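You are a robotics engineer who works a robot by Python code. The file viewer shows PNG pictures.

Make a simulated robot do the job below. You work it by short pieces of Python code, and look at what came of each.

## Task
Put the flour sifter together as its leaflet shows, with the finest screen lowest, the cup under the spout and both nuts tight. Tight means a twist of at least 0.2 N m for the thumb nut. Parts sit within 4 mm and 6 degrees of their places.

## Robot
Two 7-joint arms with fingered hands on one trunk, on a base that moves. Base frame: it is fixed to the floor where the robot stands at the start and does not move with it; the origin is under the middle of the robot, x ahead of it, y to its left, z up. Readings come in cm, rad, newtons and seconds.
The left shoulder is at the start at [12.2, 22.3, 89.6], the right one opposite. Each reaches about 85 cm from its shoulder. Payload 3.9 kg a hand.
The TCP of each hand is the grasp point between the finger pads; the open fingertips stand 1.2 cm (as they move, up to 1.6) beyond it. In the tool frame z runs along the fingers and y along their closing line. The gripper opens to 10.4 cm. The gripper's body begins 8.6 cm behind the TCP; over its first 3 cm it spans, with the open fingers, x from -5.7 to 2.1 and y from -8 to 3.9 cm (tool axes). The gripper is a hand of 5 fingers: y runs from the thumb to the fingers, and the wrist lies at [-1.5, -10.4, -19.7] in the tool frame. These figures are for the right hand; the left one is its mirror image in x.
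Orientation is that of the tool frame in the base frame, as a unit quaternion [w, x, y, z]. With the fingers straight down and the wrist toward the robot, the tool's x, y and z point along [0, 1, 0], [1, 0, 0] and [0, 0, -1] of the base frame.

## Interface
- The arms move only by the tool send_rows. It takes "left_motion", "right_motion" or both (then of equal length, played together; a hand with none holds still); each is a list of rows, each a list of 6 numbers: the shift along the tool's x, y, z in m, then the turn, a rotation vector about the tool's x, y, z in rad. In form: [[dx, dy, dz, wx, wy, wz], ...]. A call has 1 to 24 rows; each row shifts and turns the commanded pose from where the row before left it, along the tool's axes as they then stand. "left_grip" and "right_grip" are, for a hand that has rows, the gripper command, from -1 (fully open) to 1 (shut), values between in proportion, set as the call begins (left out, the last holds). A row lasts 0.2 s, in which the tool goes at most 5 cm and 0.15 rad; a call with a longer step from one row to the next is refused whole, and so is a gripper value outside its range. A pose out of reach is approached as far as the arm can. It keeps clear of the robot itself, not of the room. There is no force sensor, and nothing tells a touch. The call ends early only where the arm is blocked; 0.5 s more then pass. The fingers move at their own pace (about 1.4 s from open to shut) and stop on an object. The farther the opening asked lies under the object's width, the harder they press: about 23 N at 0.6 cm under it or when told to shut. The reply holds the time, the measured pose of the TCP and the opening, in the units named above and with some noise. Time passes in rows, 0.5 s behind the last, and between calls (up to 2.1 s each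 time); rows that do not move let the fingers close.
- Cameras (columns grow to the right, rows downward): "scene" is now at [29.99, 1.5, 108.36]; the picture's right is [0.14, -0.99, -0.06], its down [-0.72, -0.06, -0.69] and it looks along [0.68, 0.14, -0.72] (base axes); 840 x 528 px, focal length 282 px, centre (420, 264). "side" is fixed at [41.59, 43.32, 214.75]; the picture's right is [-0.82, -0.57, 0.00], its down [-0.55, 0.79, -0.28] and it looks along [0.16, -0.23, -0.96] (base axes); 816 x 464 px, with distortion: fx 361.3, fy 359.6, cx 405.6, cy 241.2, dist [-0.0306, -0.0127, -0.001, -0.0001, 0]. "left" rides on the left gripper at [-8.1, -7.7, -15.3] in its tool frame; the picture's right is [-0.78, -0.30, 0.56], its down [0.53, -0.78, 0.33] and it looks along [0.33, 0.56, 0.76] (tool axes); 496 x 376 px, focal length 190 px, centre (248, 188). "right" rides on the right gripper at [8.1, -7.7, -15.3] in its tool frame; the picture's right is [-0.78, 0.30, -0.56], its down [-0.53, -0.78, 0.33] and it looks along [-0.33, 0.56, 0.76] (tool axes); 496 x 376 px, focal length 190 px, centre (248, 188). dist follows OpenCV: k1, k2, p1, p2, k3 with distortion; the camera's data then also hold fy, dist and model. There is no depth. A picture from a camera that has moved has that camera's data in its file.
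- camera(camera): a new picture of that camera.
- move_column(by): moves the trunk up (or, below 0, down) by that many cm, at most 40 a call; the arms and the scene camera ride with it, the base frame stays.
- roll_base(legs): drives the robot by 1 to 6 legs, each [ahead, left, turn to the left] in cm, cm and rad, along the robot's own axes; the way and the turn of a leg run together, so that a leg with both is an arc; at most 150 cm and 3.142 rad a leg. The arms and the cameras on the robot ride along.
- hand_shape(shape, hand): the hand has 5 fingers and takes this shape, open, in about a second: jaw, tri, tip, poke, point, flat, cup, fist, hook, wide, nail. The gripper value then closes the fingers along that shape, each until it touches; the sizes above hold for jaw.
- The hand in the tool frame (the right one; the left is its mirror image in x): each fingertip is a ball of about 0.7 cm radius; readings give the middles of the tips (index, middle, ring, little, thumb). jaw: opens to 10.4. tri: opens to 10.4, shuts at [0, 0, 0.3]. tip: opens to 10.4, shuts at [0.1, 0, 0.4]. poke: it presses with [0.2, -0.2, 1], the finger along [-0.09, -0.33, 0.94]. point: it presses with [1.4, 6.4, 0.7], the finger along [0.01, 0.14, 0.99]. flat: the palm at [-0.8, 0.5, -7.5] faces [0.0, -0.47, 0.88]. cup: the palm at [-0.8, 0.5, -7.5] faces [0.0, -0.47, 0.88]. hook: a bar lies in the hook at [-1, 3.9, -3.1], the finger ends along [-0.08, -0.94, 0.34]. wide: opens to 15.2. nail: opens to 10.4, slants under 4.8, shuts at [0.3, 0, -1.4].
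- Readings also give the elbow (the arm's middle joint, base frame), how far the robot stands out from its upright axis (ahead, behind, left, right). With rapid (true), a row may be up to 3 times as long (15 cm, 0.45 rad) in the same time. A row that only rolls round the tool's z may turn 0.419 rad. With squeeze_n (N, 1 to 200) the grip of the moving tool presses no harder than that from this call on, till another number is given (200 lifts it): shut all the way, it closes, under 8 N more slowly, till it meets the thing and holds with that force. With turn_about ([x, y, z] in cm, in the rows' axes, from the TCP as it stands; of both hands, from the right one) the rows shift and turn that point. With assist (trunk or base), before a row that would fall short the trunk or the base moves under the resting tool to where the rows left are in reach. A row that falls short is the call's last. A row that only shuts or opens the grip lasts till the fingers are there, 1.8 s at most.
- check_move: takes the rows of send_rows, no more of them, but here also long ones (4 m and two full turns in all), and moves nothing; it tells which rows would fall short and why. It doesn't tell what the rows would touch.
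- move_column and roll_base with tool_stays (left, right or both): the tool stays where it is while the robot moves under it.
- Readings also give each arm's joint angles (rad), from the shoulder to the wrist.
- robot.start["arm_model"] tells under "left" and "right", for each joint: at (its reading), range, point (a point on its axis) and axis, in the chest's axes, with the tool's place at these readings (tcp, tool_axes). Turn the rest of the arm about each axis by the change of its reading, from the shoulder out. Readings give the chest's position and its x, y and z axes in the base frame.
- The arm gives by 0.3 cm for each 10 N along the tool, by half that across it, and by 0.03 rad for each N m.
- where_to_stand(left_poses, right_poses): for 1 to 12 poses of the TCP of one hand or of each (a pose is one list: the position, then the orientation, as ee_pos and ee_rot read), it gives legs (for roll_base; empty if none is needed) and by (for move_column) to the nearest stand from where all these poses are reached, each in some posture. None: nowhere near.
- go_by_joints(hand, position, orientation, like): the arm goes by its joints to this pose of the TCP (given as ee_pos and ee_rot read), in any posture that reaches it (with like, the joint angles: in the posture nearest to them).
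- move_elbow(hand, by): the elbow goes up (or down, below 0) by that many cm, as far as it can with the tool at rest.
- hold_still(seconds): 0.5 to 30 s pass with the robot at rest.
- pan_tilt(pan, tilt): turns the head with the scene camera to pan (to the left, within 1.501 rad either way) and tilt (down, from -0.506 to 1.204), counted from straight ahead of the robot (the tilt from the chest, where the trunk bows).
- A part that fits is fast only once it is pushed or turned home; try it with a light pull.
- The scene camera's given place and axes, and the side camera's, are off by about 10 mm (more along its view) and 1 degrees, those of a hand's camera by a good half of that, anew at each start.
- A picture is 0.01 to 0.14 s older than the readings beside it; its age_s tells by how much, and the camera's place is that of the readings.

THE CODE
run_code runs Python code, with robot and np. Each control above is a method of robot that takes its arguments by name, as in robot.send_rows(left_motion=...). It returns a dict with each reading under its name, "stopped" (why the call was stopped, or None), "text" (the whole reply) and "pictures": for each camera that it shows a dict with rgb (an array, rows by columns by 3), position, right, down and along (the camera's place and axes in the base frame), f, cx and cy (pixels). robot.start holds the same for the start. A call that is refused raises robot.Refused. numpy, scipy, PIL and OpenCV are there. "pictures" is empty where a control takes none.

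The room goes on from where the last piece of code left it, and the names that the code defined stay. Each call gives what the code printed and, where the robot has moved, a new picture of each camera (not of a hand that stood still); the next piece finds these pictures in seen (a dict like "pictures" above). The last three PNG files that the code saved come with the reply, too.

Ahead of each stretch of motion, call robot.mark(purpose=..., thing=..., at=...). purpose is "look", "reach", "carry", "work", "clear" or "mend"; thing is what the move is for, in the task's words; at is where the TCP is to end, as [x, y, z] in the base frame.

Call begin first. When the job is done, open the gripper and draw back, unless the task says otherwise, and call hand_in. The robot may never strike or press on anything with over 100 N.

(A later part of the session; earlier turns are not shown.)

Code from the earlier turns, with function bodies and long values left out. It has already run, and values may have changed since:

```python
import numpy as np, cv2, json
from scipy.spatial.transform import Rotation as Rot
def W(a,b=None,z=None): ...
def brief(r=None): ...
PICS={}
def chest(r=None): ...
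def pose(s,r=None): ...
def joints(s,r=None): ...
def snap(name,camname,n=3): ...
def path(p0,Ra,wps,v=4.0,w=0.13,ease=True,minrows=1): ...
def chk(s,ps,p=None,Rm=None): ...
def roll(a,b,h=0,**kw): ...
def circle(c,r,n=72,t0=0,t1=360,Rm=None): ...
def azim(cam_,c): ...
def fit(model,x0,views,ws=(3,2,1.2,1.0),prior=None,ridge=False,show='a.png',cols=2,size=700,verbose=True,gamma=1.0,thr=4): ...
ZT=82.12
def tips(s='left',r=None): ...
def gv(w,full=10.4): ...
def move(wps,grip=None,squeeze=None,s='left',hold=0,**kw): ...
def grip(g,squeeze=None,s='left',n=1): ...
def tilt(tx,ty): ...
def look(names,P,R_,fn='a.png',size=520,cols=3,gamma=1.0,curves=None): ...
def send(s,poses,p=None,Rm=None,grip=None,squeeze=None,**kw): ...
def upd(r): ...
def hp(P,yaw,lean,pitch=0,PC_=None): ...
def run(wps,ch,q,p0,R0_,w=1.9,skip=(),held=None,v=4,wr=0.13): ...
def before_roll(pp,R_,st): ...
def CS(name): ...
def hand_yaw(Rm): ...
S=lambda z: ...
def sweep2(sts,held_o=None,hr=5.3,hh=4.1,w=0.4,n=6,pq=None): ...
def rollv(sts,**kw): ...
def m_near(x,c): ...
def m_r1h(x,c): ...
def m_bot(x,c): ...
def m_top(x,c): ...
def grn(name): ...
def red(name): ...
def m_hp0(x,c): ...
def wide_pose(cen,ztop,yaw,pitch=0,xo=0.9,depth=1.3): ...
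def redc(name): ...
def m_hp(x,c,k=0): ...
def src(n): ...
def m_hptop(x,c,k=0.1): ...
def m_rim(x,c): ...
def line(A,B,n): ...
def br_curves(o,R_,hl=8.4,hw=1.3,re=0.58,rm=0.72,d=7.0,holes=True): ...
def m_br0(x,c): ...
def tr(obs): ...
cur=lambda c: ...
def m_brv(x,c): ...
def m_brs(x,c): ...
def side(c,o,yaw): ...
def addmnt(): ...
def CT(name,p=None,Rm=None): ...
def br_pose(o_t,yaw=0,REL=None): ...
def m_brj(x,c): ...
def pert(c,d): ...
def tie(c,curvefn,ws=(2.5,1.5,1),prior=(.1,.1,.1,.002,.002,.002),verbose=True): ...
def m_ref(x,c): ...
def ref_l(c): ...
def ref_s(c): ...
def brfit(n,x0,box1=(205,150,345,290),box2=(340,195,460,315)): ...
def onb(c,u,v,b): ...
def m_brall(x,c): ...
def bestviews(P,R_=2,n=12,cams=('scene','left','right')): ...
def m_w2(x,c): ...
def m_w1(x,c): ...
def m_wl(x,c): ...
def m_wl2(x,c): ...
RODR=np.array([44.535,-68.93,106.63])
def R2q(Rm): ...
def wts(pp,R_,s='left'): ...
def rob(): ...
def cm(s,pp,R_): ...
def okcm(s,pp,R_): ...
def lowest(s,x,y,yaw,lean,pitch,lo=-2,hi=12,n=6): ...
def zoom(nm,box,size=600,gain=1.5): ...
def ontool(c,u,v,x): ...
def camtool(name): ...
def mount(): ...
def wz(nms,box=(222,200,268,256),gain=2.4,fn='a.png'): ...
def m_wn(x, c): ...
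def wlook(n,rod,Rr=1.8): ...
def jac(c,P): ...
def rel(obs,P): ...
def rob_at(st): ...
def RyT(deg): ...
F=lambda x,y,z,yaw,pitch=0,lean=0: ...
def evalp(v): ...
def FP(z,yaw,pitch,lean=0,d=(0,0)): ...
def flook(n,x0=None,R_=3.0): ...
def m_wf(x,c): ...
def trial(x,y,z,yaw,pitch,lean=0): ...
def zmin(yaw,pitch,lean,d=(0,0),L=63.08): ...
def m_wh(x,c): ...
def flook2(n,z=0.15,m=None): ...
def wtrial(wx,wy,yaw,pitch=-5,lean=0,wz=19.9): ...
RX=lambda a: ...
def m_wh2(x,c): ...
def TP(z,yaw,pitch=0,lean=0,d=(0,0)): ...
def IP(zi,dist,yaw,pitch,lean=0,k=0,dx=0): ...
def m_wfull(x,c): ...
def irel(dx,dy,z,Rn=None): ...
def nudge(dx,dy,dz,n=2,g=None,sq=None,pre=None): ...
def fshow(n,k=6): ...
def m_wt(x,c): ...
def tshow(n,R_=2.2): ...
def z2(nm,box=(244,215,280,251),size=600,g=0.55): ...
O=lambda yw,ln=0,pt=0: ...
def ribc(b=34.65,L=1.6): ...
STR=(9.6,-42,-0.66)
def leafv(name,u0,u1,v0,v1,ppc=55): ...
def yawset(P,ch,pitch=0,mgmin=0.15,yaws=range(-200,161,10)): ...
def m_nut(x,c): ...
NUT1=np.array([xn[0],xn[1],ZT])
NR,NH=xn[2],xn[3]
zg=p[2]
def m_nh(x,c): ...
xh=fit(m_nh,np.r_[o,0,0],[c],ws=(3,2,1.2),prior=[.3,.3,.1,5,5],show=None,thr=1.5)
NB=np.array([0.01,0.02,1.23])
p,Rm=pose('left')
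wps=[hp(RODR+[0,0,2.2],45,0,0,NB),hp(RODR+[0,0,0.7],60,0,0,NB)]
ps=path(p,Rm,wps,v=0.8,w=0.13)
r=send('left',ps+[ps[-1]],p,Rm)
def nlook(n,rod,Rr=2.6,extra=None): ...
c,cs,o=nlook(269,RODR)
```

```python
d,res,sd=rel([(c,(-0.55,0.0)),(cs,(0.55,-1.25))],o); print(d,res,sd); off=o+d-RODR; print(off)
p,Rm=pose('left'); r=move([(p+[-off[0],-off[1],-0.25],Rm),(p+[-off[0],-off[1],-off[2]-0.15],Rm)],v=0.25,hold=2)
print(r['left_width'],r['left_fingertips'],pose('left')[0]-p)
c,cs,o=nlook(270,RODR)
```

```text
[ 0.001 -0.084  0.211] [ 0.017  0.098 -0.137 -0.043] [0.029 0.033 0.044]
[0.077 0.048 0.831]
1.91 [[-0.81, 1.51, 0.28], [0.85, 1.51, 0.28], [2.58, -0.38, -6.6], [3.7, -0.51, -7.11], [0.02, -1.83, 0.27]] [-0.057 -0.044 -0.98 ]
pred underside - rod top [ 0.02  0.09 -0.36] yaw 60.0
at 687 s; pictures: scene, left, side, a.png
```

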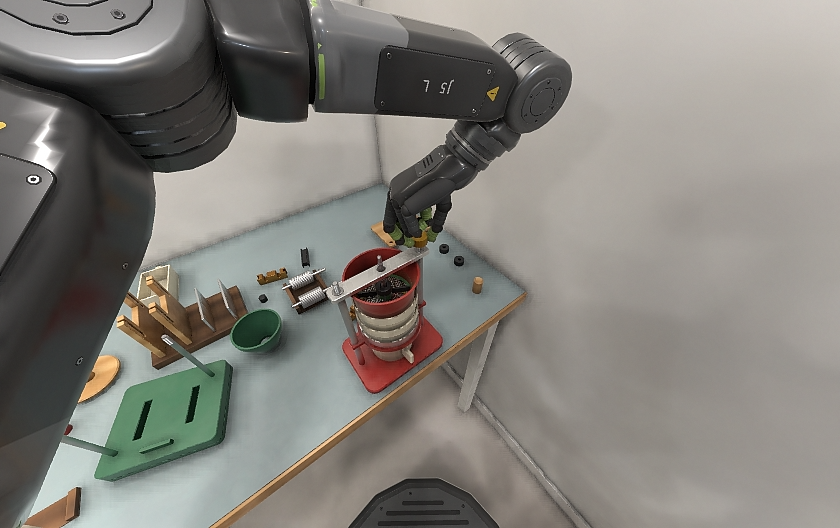

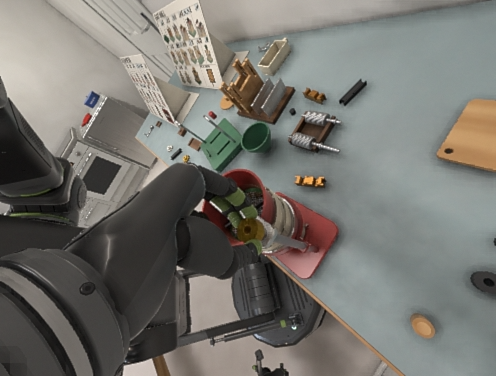

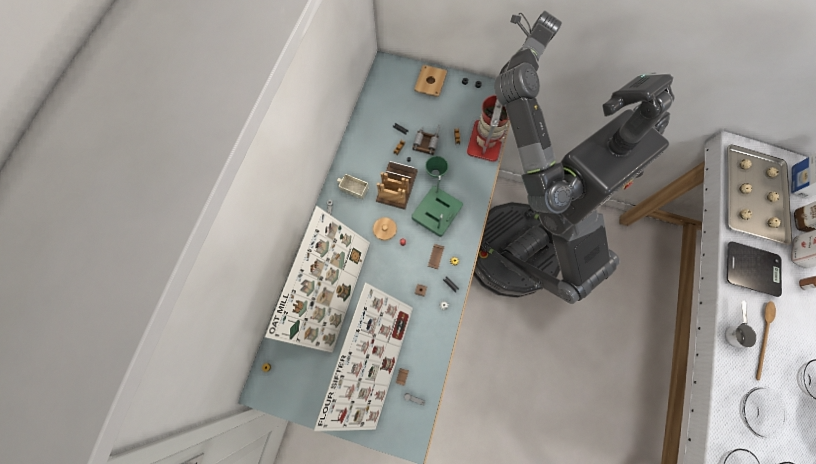

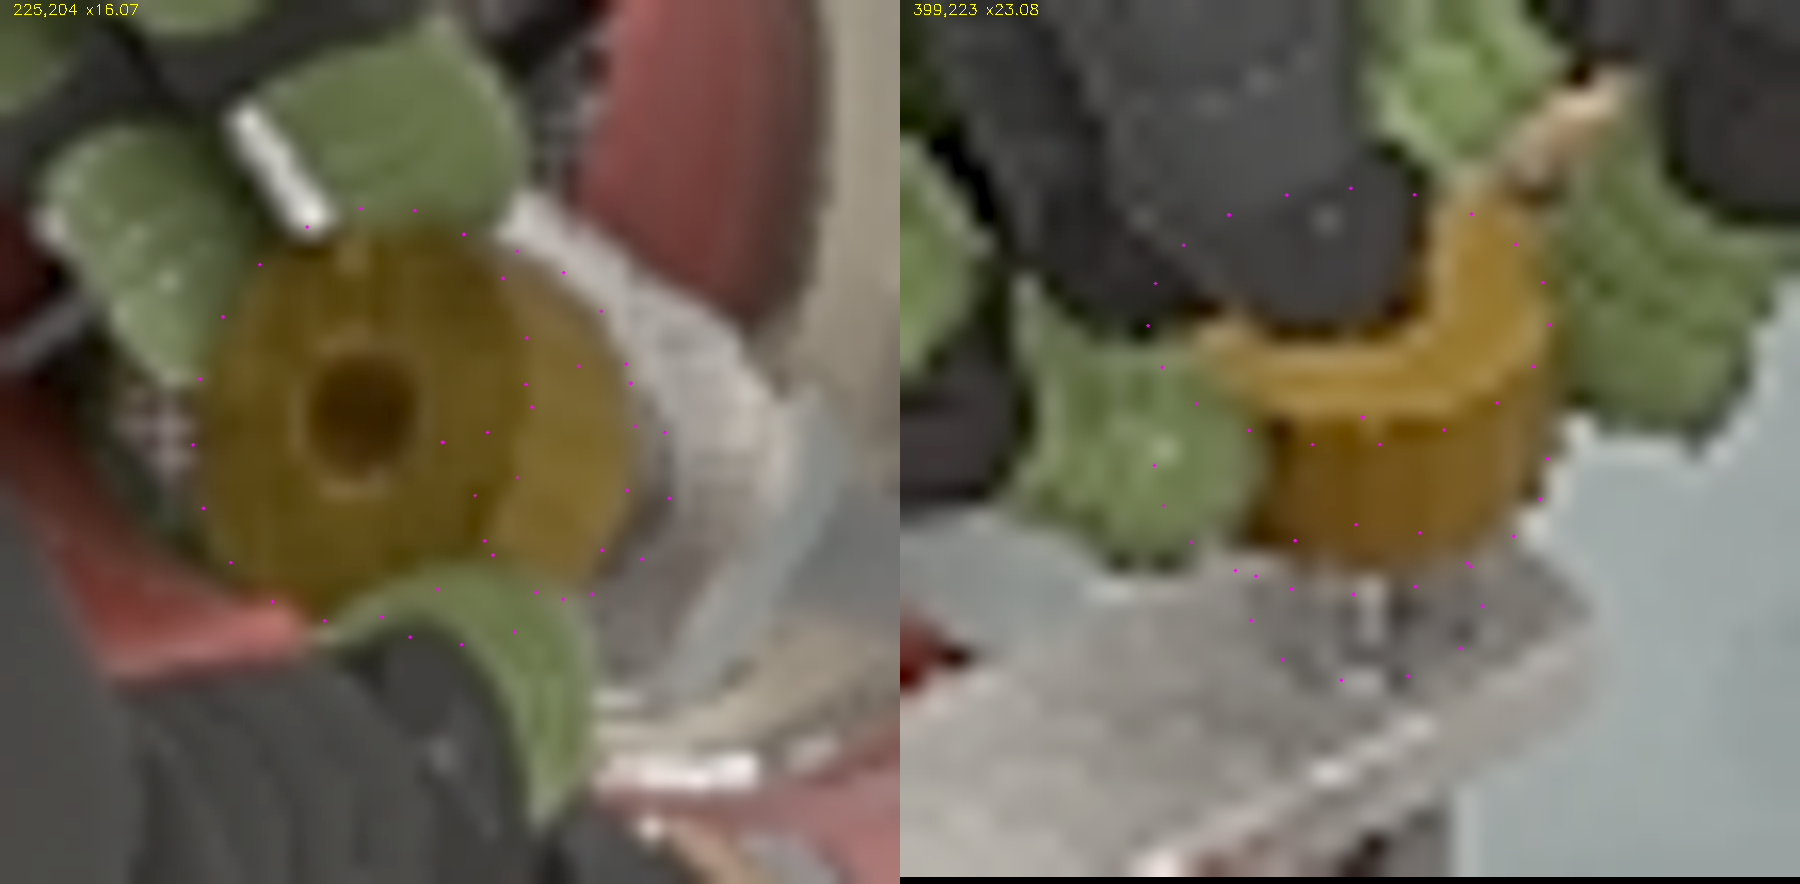

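```python
def ycen(name,box=(232,212,268,246)):
    a=PICS[name]['rgb'][box[1]:box[3],box[0]:box[2]].astype(float); m=np.clip(((a[...,0]-a[...,2])/(a.sum(2)+30)-0.12)*8,0,1)*np.clip((a[...,0]-a[...,1])/8+0.3,0,1)*np.clip((a[...,1]-a[...,2])/12,0,1)
    Y,X=np.mgrid[box[1]:box[3],box[0]:box[2]]; return np.array([(m*X).sum(),(m*Y).sum()])/m.sum(),m.sum()
p,Rm=pose('left'); r=move([(p+[0,0,-0.35],Rm)],v=0.15,hold=2)
print(r['left_width'],r['left_fingertips'],pose('left')[0]-p,r['chest axes'][0])
c,cs,o=nlook(271,RODR); print([ycen('l%d'%n) for n in (269,270,271)])
```

```text
1.86 [[-0.88, 1.42, 0.29], [0.91, 1.47, 0.48], [2.58, -0.38, -6.6], [3.7, -0.51, -7.11], [0.09, -1.8, 0.29]] [ 0.158  0.    -0.34 ] [0.9472, -0.3164, -0.0516]
pred underside - rod top [ 0.17  0.09 -0.7 ] yaw 60.0
[(array([248.109, 230.465]), np.float64(567.5499801961772)), (array([248.84 , 230.284]), np.float64(584.9063728581533)), (array([248.824, 229.979]), np.float64(587.2167919712396))]
at 689 s; pictures: scene, left, side, a.png
```

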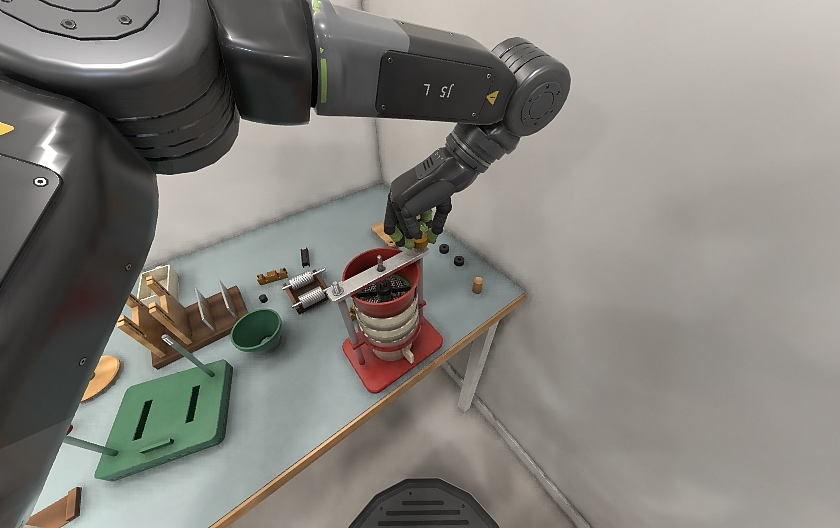

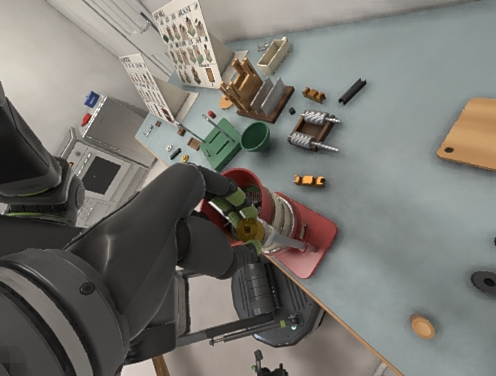

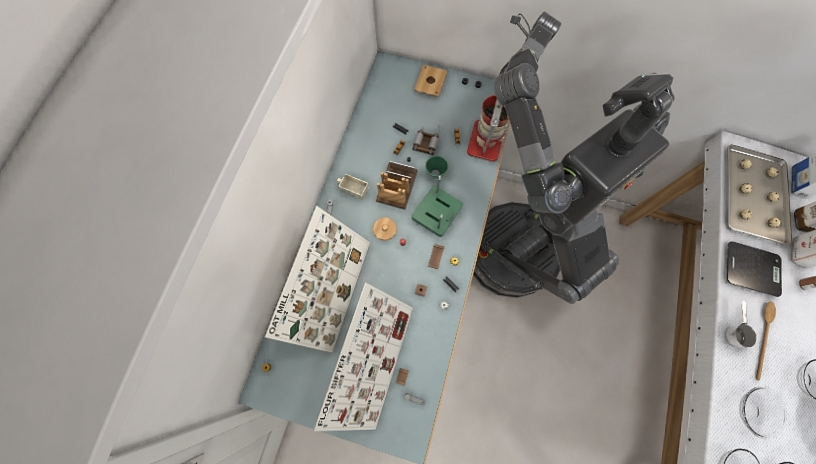

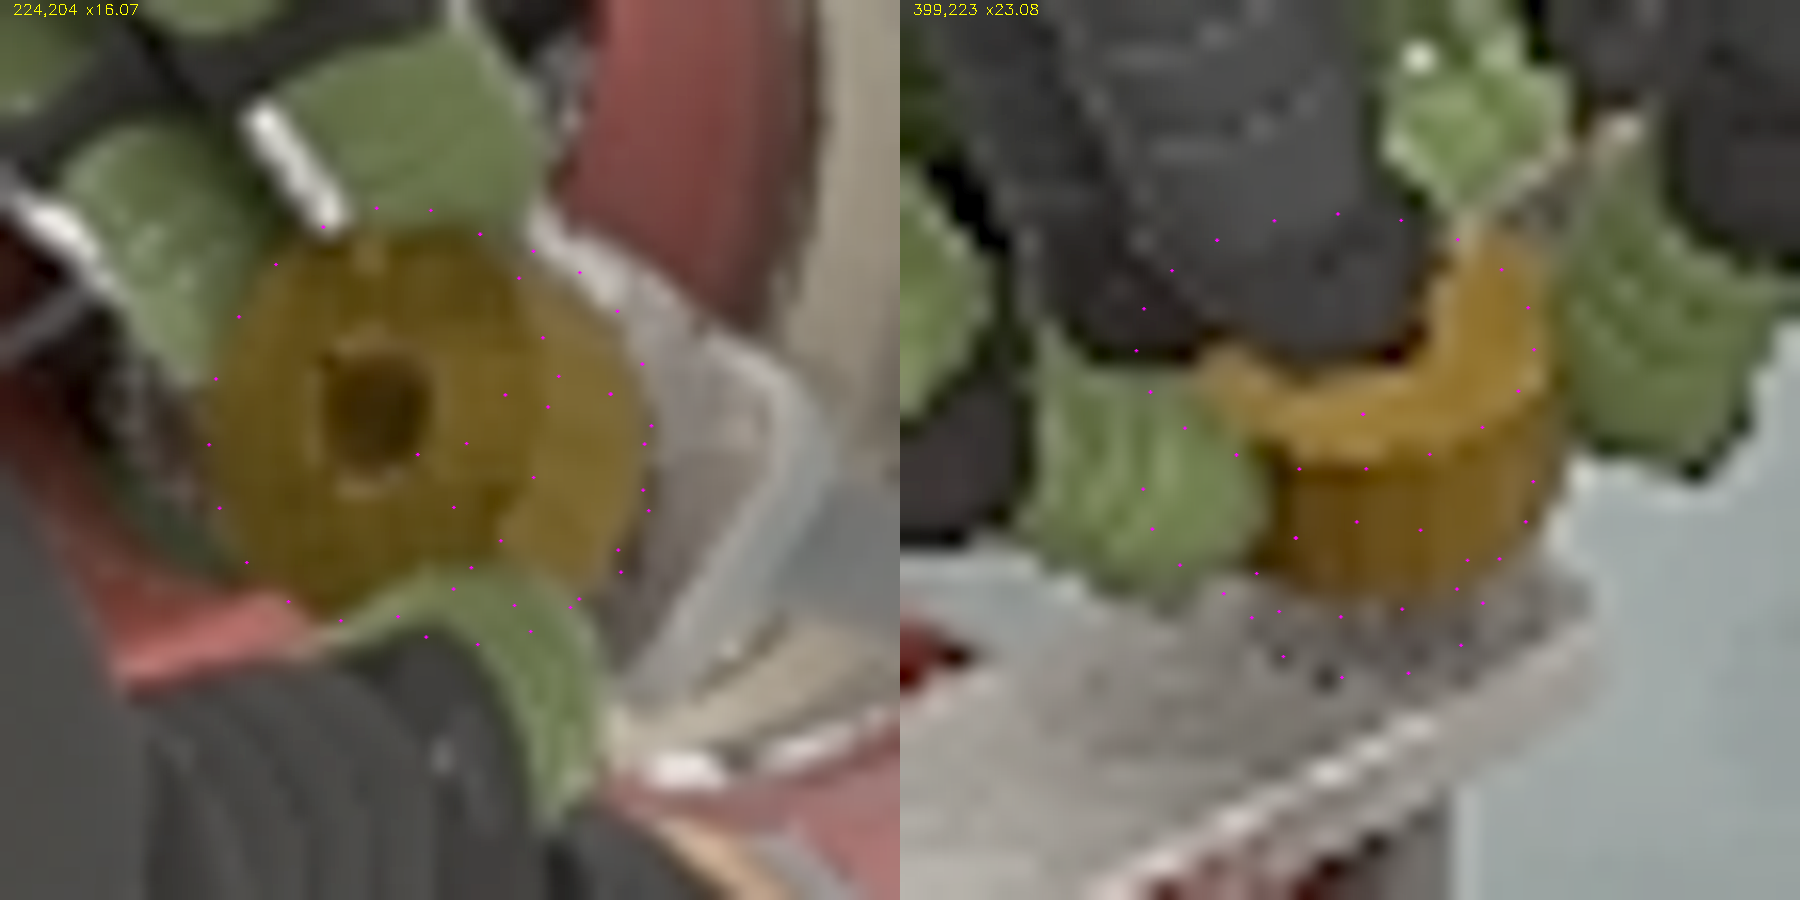

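```python
p,Rm=pose('left'); r=move([(p+[0,0,-0.3],Rm)],v=0.15,hold=2)
print(r['left_width'],r['left_fingertips'],pose('left')[0]-p,r['chest axes'][0])
c,cs,o=nlook(272,RODR); print([ycen('l%d'%n) for n in (271,272)]); print([ycen('s%d'%n,(408,228,432,254)) for n in (269,270,271,272)])
```

```text
1.86 [[-0.99, 1.56, 0.36], [0.91, 1.47, 0.48], [2.58, -0.38, -6.6], [3.7, -0.51, -7.11], [0.09, -1.8, 0.29]] [-0.145 -0.025 -0.43 ] [0.947, -0.3164, -0.055]
pred underside - rod top [ 0.03  0.06 -1.13] yaw 60.0
[(array([248.824, 229.979]), np.float64(587.2167919712396)), (array([249.571, 229.899]), np.float64(557.1014165029637))]
[(array([419.498, 234.525]), np.float64(169.66138993819354)), (array([420.511, 239.491]), np.float64(178.21342382639415)), (array([420.44 , 241.305]), np.float64(169.74158317729052)), (array([420.532, 241.041]), np.float64(170.39313926931908))]
at 690 s; pictures: scene, side, a.png
```

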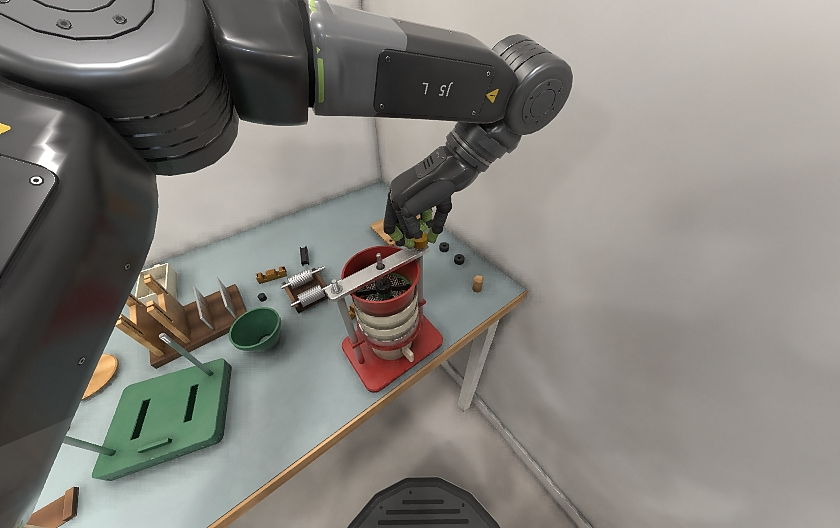

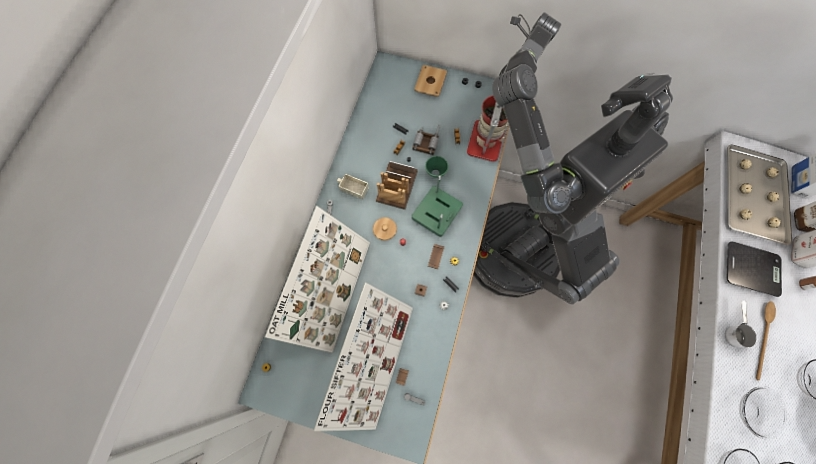

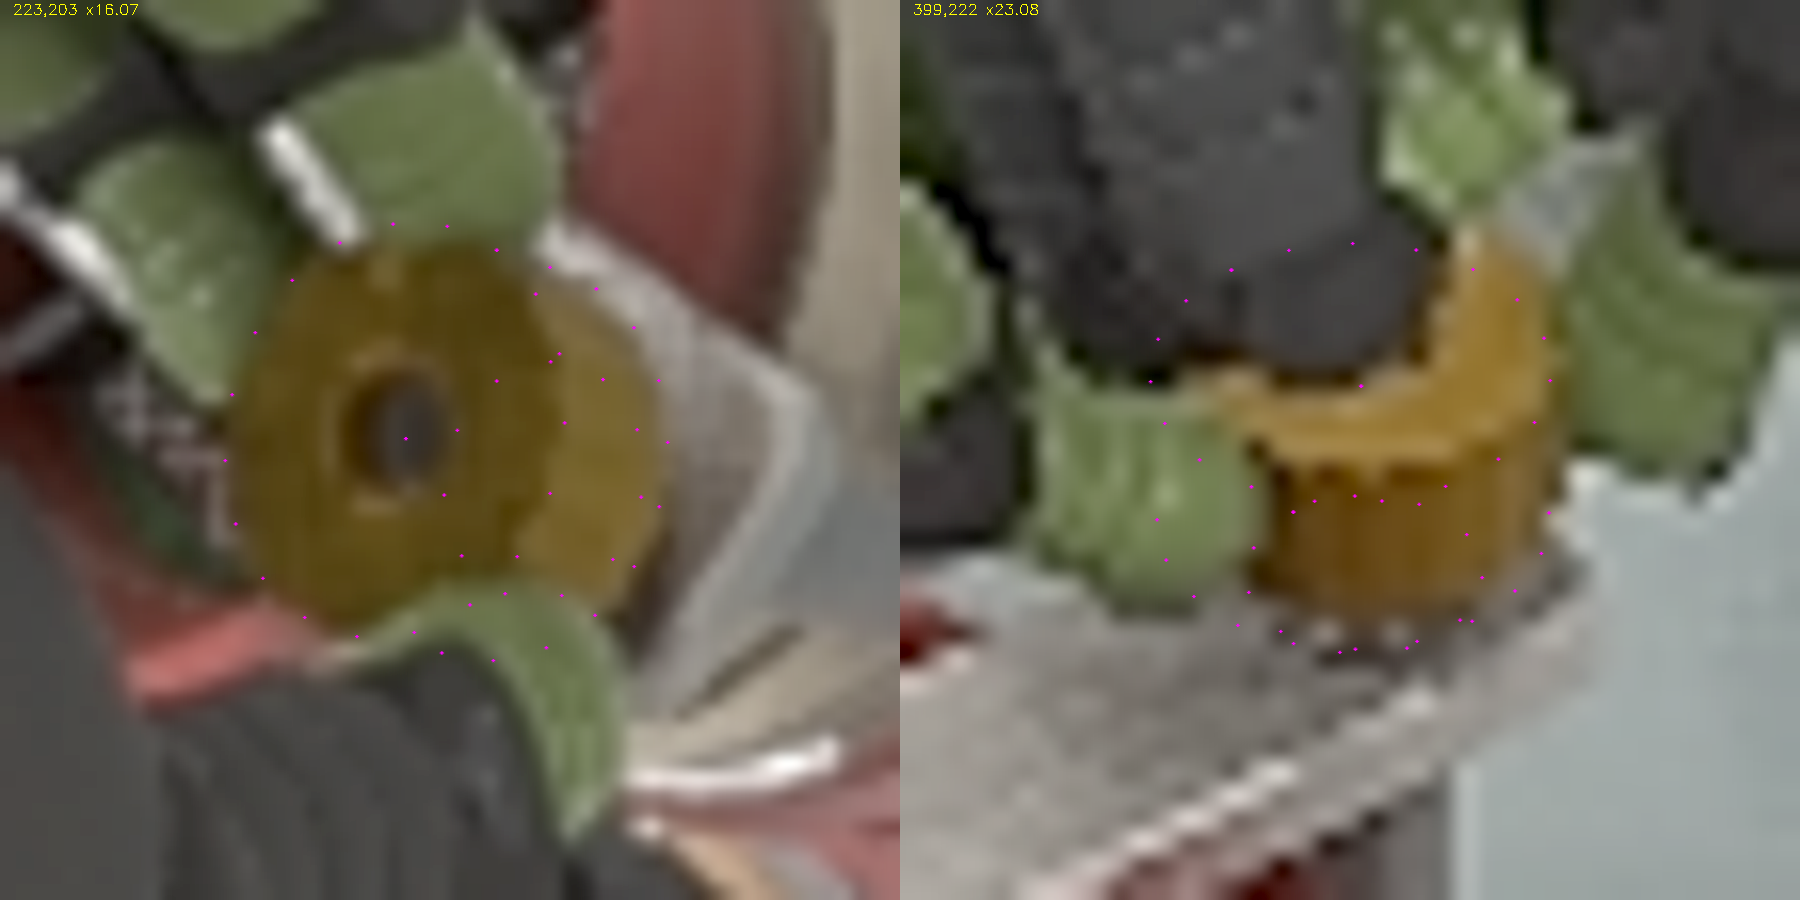

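```python
p,Rm=pose('left'); r=move([(p+[0,0,-0.25],Rm)],v=0.13,hold=2)
print(r['left_width'],r['left_fingertips'],pose('left')[0]-p,r['chest axes'][0])
c,cs,o=nlook(273,RODR); print([ycen('l%d'%n) for n in (272,273)]); print([ycen('s%d'%n,(408,228,432,254)) for n in (272,273)])
```

```text
1.86 [[-0.99, 1.56, 0.36], [0.91, 1.47, 0.48], [2.58, -0.38, -6.6], [3.7, -0.51, -7.11], [0.09, -1.8, 0.29]] [ 0.022 -0.028 -0.24 ] [0.947, -0.3163, -0.0551]
pred underside - rod top [ 0.05  0.03 -1.37] yaw 60.0
[(array([249.571, 229.899]), np.float64(557.1014165029637)), (array([249.678, 229.821]), np.float64(556.9588003139338))]
[(array([420.532, 241.041]), np.float64(170.39313926931908)), (array([420.506, 242.787]), np.float64(167.53331980716172))]
at 690 s; pictures: scene, left, side, a.png
```

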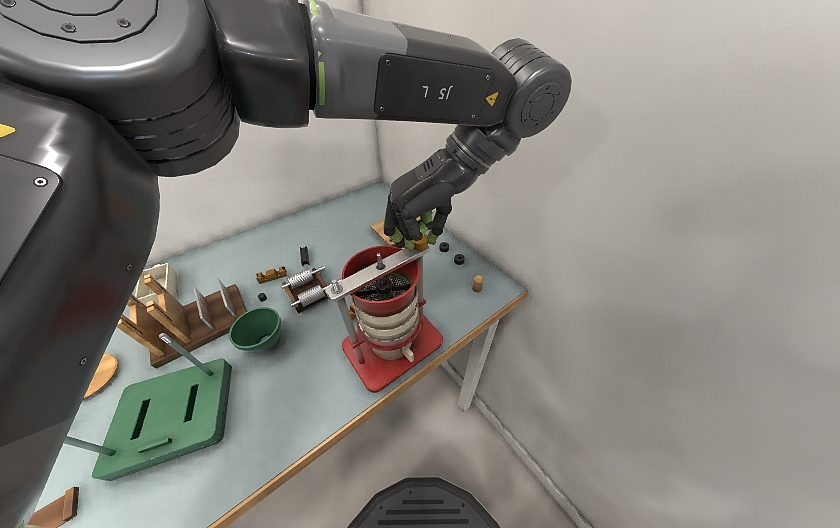

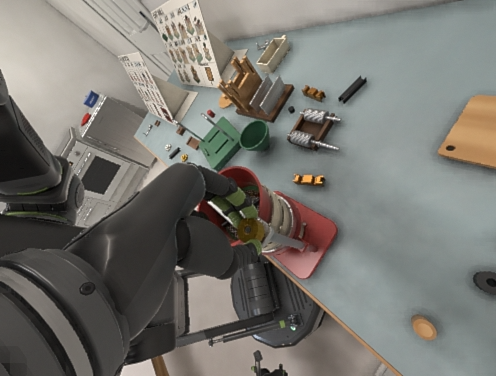

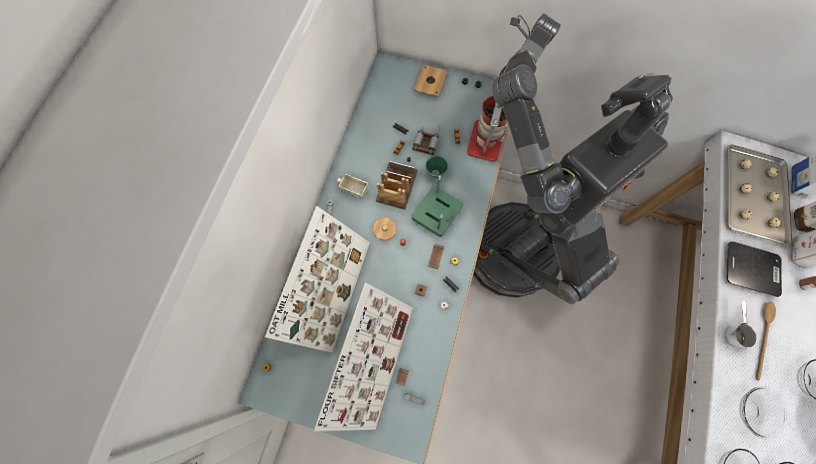

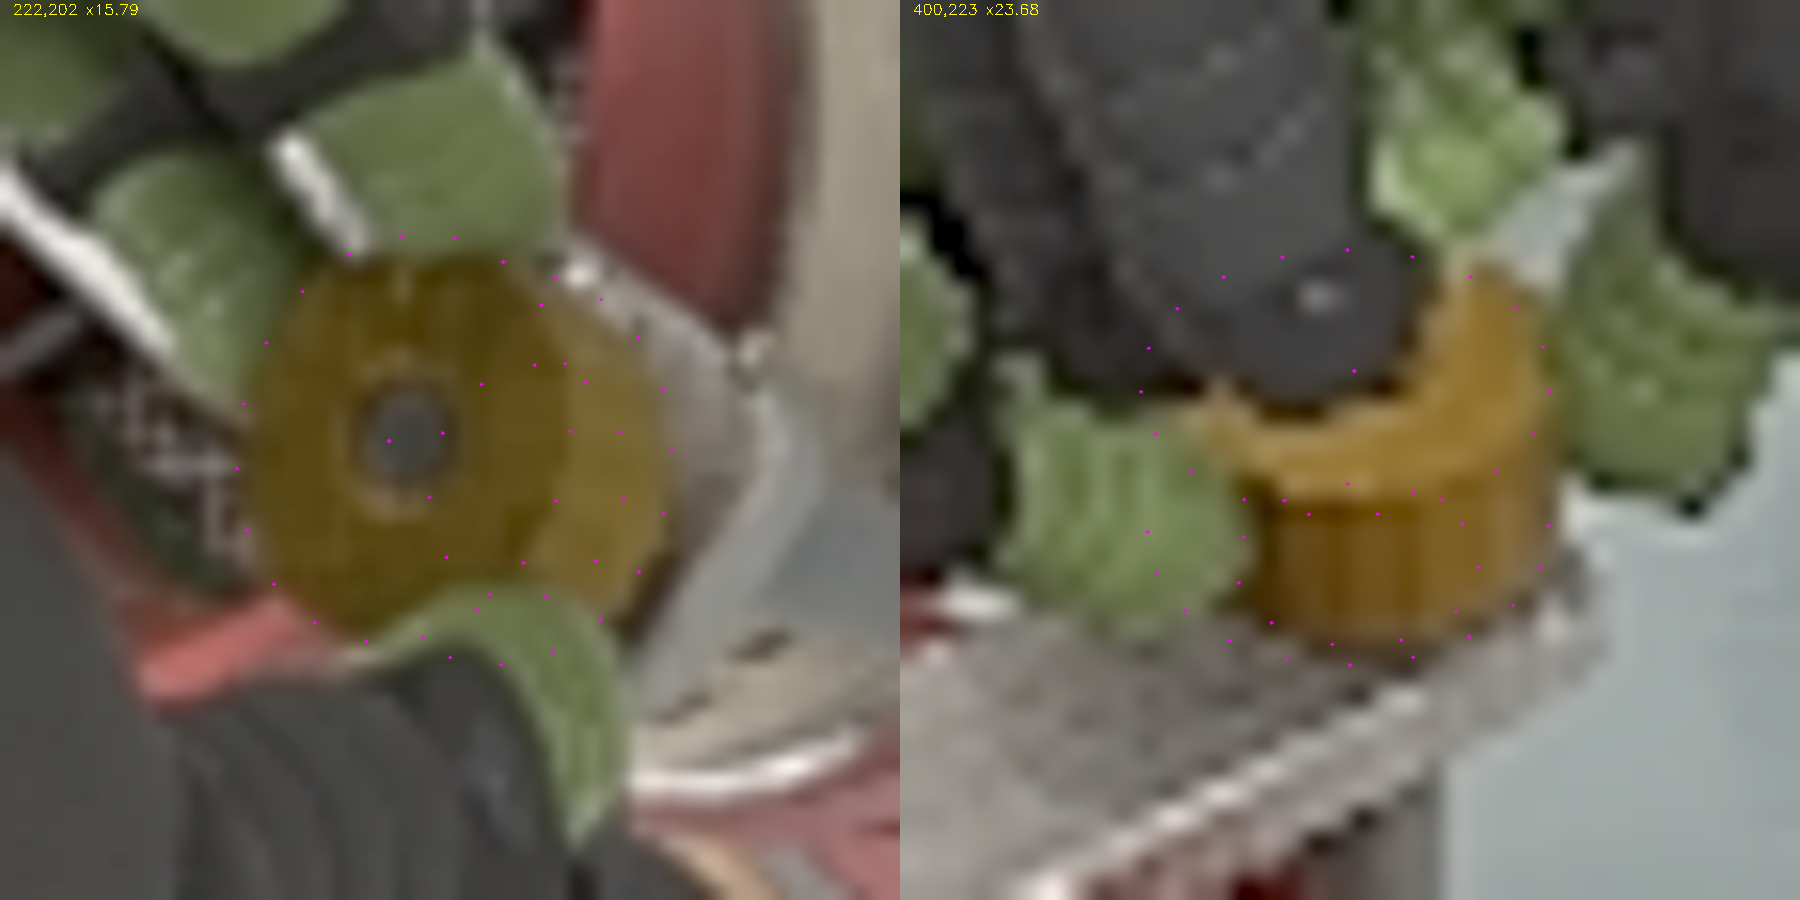

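```python
p,Rm=pose('left'); r=move([(p+[0,0,-0.25],Rm)],v=0.13,hold=2)
print(r['left_width'],r['left_fingertips'],pose('left')[0]-p,r['chest axes'][0])
c,cs,o=nlook(274,RODR); print([ycen('l%d'%n) for n in (273,274)]); print([ycen('s%d'%n,(408,228,432,254)) for n in (273,274)])
```

```text
1.86 [[-0.99, 1.56, 0.36], [0.91, 1.47, 0.48], [2.58, -0.38, -6.6], [3.7, -0.51, -7.11], [0.09, -1.8, 0.29]] [ 0.013  0.006 -0.05 ] [0.9471, -0.3164, -0.0546]
pred underside - rod top [ 0.07  0.04 -1.42] yaw 60.0
[(array([249.678, 229.821]), np.float64(556.9588003139338)), (array([249.432, 229.789]), np.float64(566.2185076810126))]
[(array([420.506, 242.787]), np.float64(167.53331980716172)), (array([420.513, 242.67 ]), np.float64(162.5848083157333))]
at 691 s; pictures: scene, side, a.png
```

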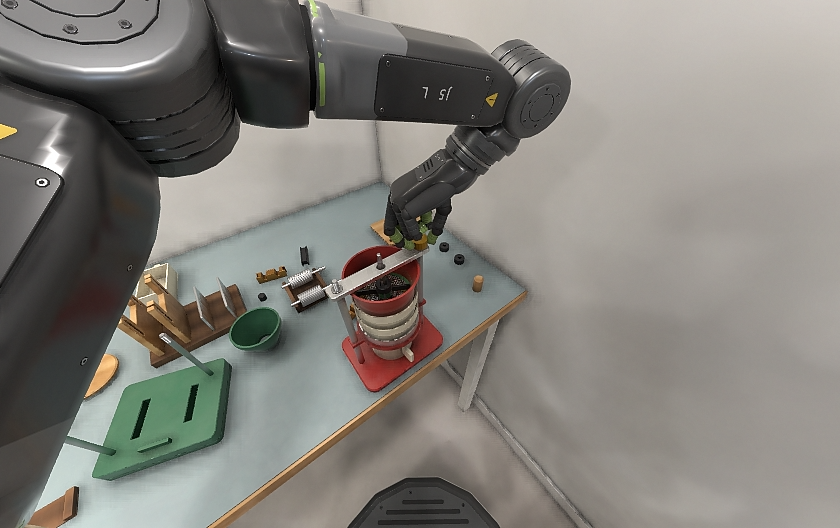

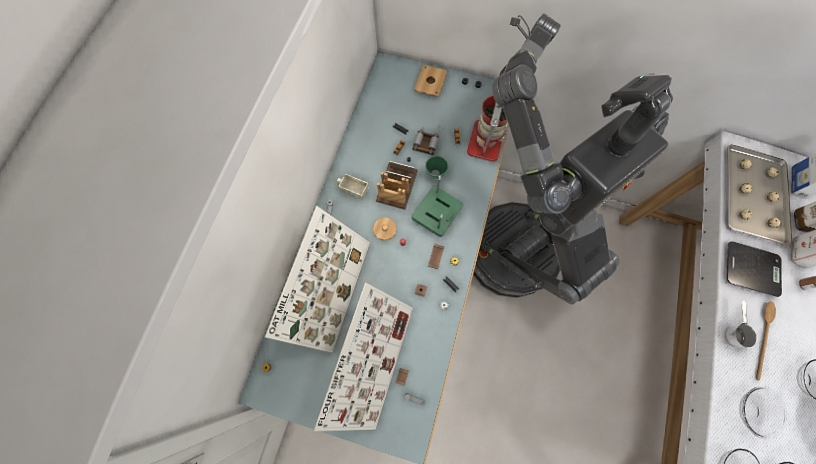

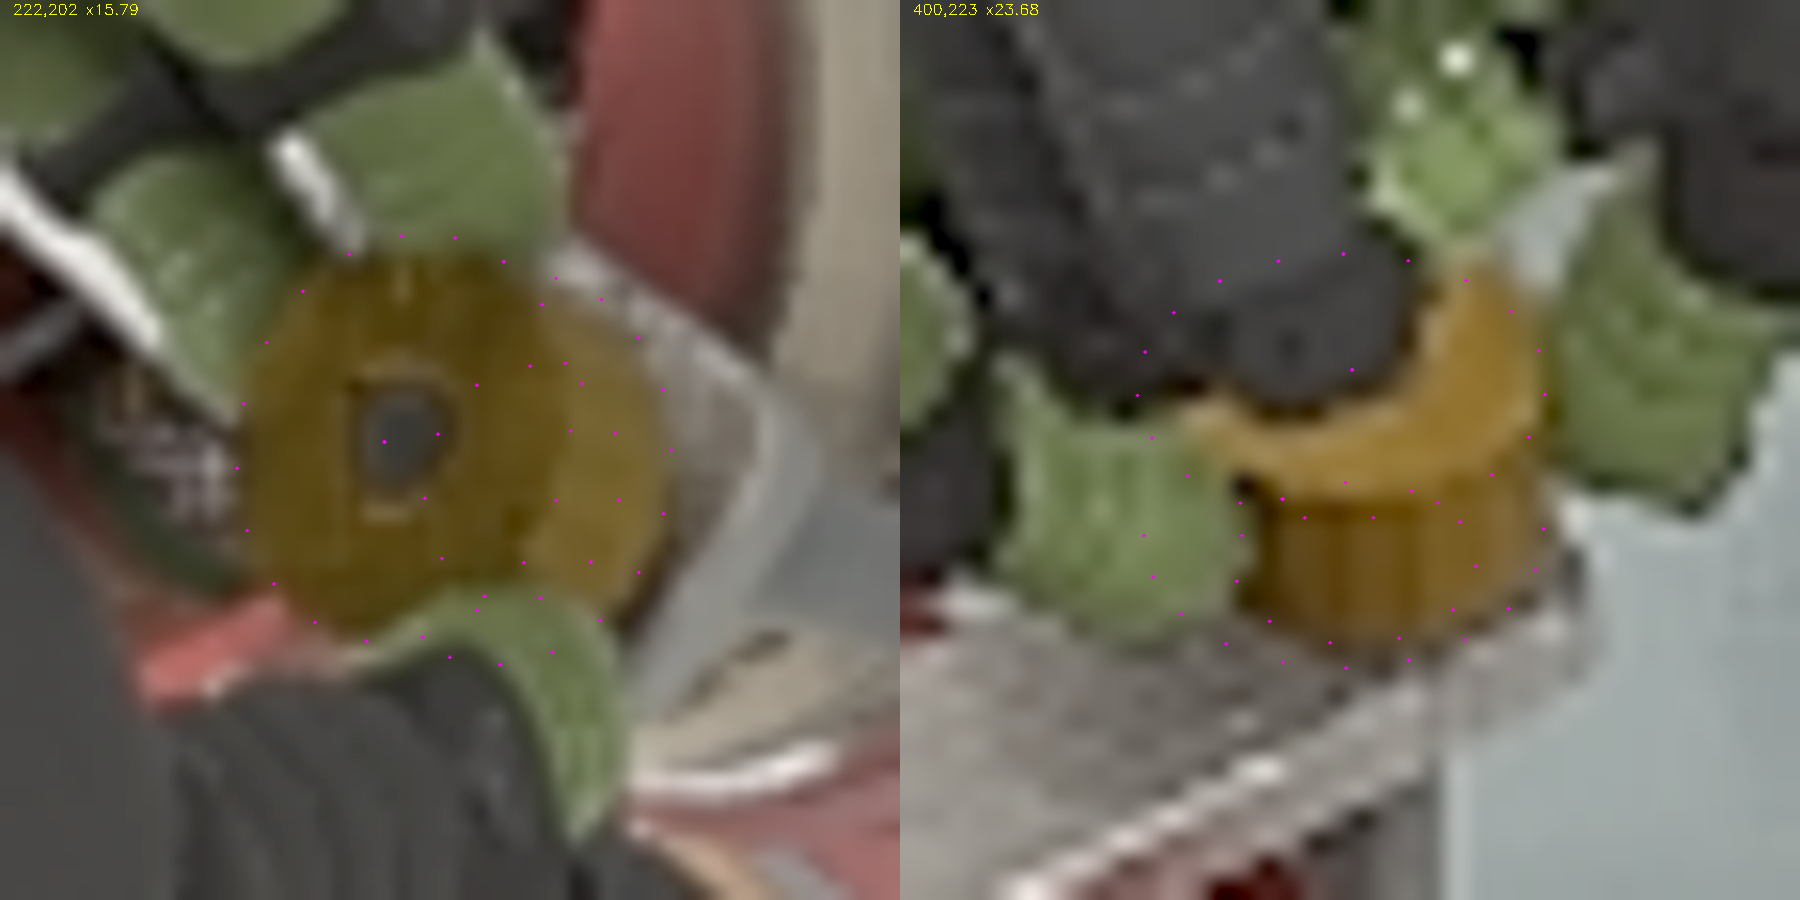

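```python
robot.mark(purpose='work',thing='thumb nut',at=W(RODR[0],RODR[1],106.1).tolist())
def twist(deg,rate=0.15,dz=0.0,g=None,sq=None,dxy=(0,0),pre=0):
    a=np.radians(deg); n=int(np.ceil(abs(a)/rate+1)); sp=np.ones(n); sp[0]=sp[-1]=0.5; sp/=sp.sum()
    p,Rm=pose('left'); rows=[[0,0,0,0,0,0]]*pre; R_=Rm.copy()
    for f_ in sp:
        d=R_.T@np.array([dxy[0],dxy[1],dz])*f_/100; rows.append([float(d[0]),float(d[1]),float(d[2]),0,0,float(a*f_)]); R_=R_@Rot.from_rotvec([0,0,a*f_]).as_matrix()
    kw={'left_motion':rows}
    if g is not None: kw['left_grip']=g
    if sq: kw['squeeze_n']=sq
    r=upd(robot.send_rows(**kw)); p1,R1=pose('left')
    print('yaw %.1f -> %.1f'%(hand_yaw(Rm),hand_yaw(R1)),'tcp',p1.round(2),'tilt',np.degrees(np.arcsin(R1[:2,2])).round(1),'w',r['left_width'],[r['left_fingertips'][k] for k in (0,1,4)],'q',joints('left').round(2),'t',r['time']); return r
r=twist(150,0.14,dz=-0.04)
c,cs,o=nlook(275,RODR); print([ycen('s%d'%n,(408,228,432,254)) for n in (274,275)])
```

```text
yaw 60.0 -> -89.8 tcp [ 44.66 -68.89 106.38] tilt [ 0.2 -0.3] w 1.86 [[-0.83, 1.52, 0.42], [0.85, 1.51, 0.34], [0.0, -1.82, 0.28]] q [ 1.98  0.56 -1.66  1.89 -1.54  0.98 -2.66] t 695.7
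pred underside - rod top [ 0.13  0.02 -1.48] yaw -89.8
[(array([420.513, 242.67 ]), np.float64(162.5848083157333)), (array([418.693, 240.32 ]), np.float64(289.9349084885387))]
at 696 s; pictures: scene, left, side, a.png
```

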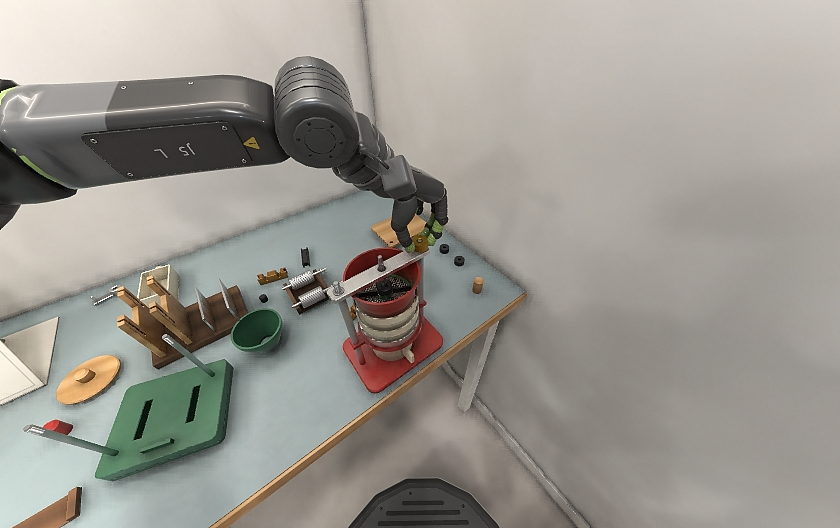

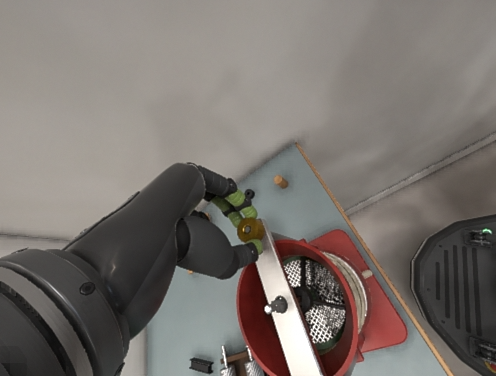

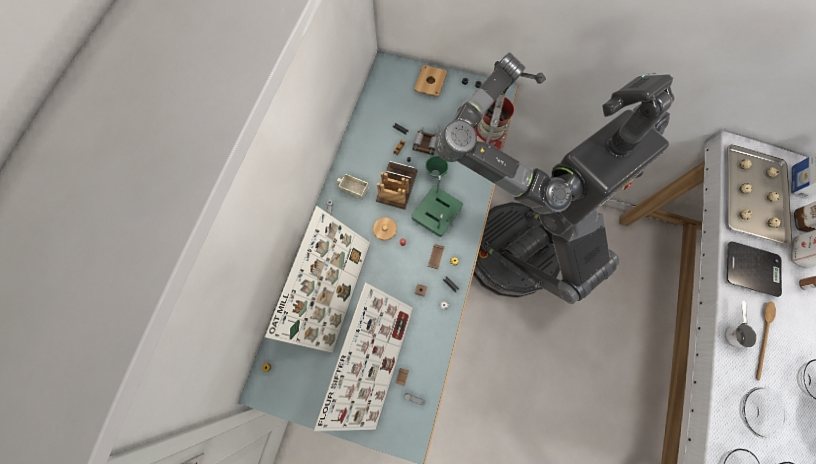

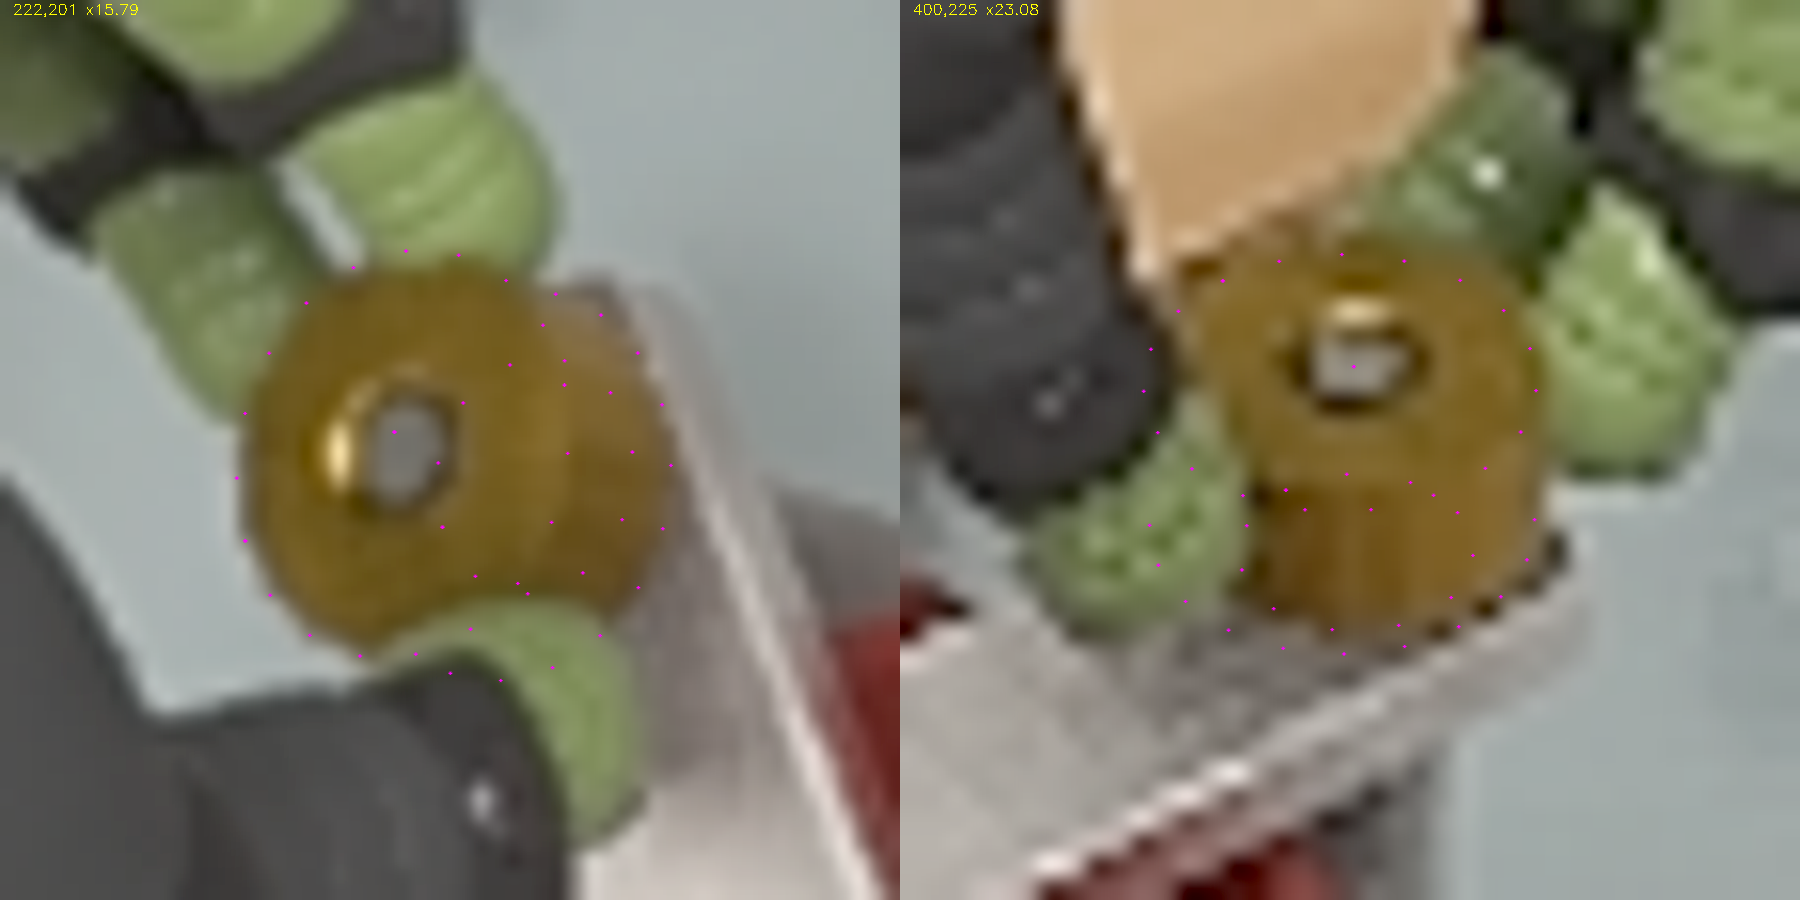

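```python
print(robot.check_move(left_motion=[[0,0,0,0,0,-0.22]]*20)['text'][:200])
r=twist(-250,0.24,dz=0.2,g=gv(3.6),pre=1)
def m_nr(x,c):
    # x: da, db, z of nut top, z of rod top
    o=np.array([x[0],x[1],x[2]]); az=azim(c,o)
    return [circle(o,NR,40),circle(o-[0,0,NH],NR,14,az-70,az+70)]
c,cs,o=nlook(276,RODR)
```

```text
every row is in reach
left fingertips at the last pose, as now bent (base frame): [[62.5, -50.5, 105.9], [62.5, -52.2, 106.0], [64.4, -53.8, 112.9], [64.6, -55.0, 113.4], [65.8, -51.3, 106.0]]
yaw -89.8 -> 160.0 tcp [ 44.62 -69.09 106.57] tilt [-0.1 -0.2] w 3.63 [[-0.81, 2.43, 0.41], [0.83, 2.46, 0.48], [0.11, -2.6, 0.27]] q [ 2.04  0.07 -2.    1.01 -0.43  1.76  1.16] t 701.2
pred underside - rod top [ 0.06 -0.16 -1.29] yaw 160.0
at 701 s; pictures: scene, left, side, a.png
```

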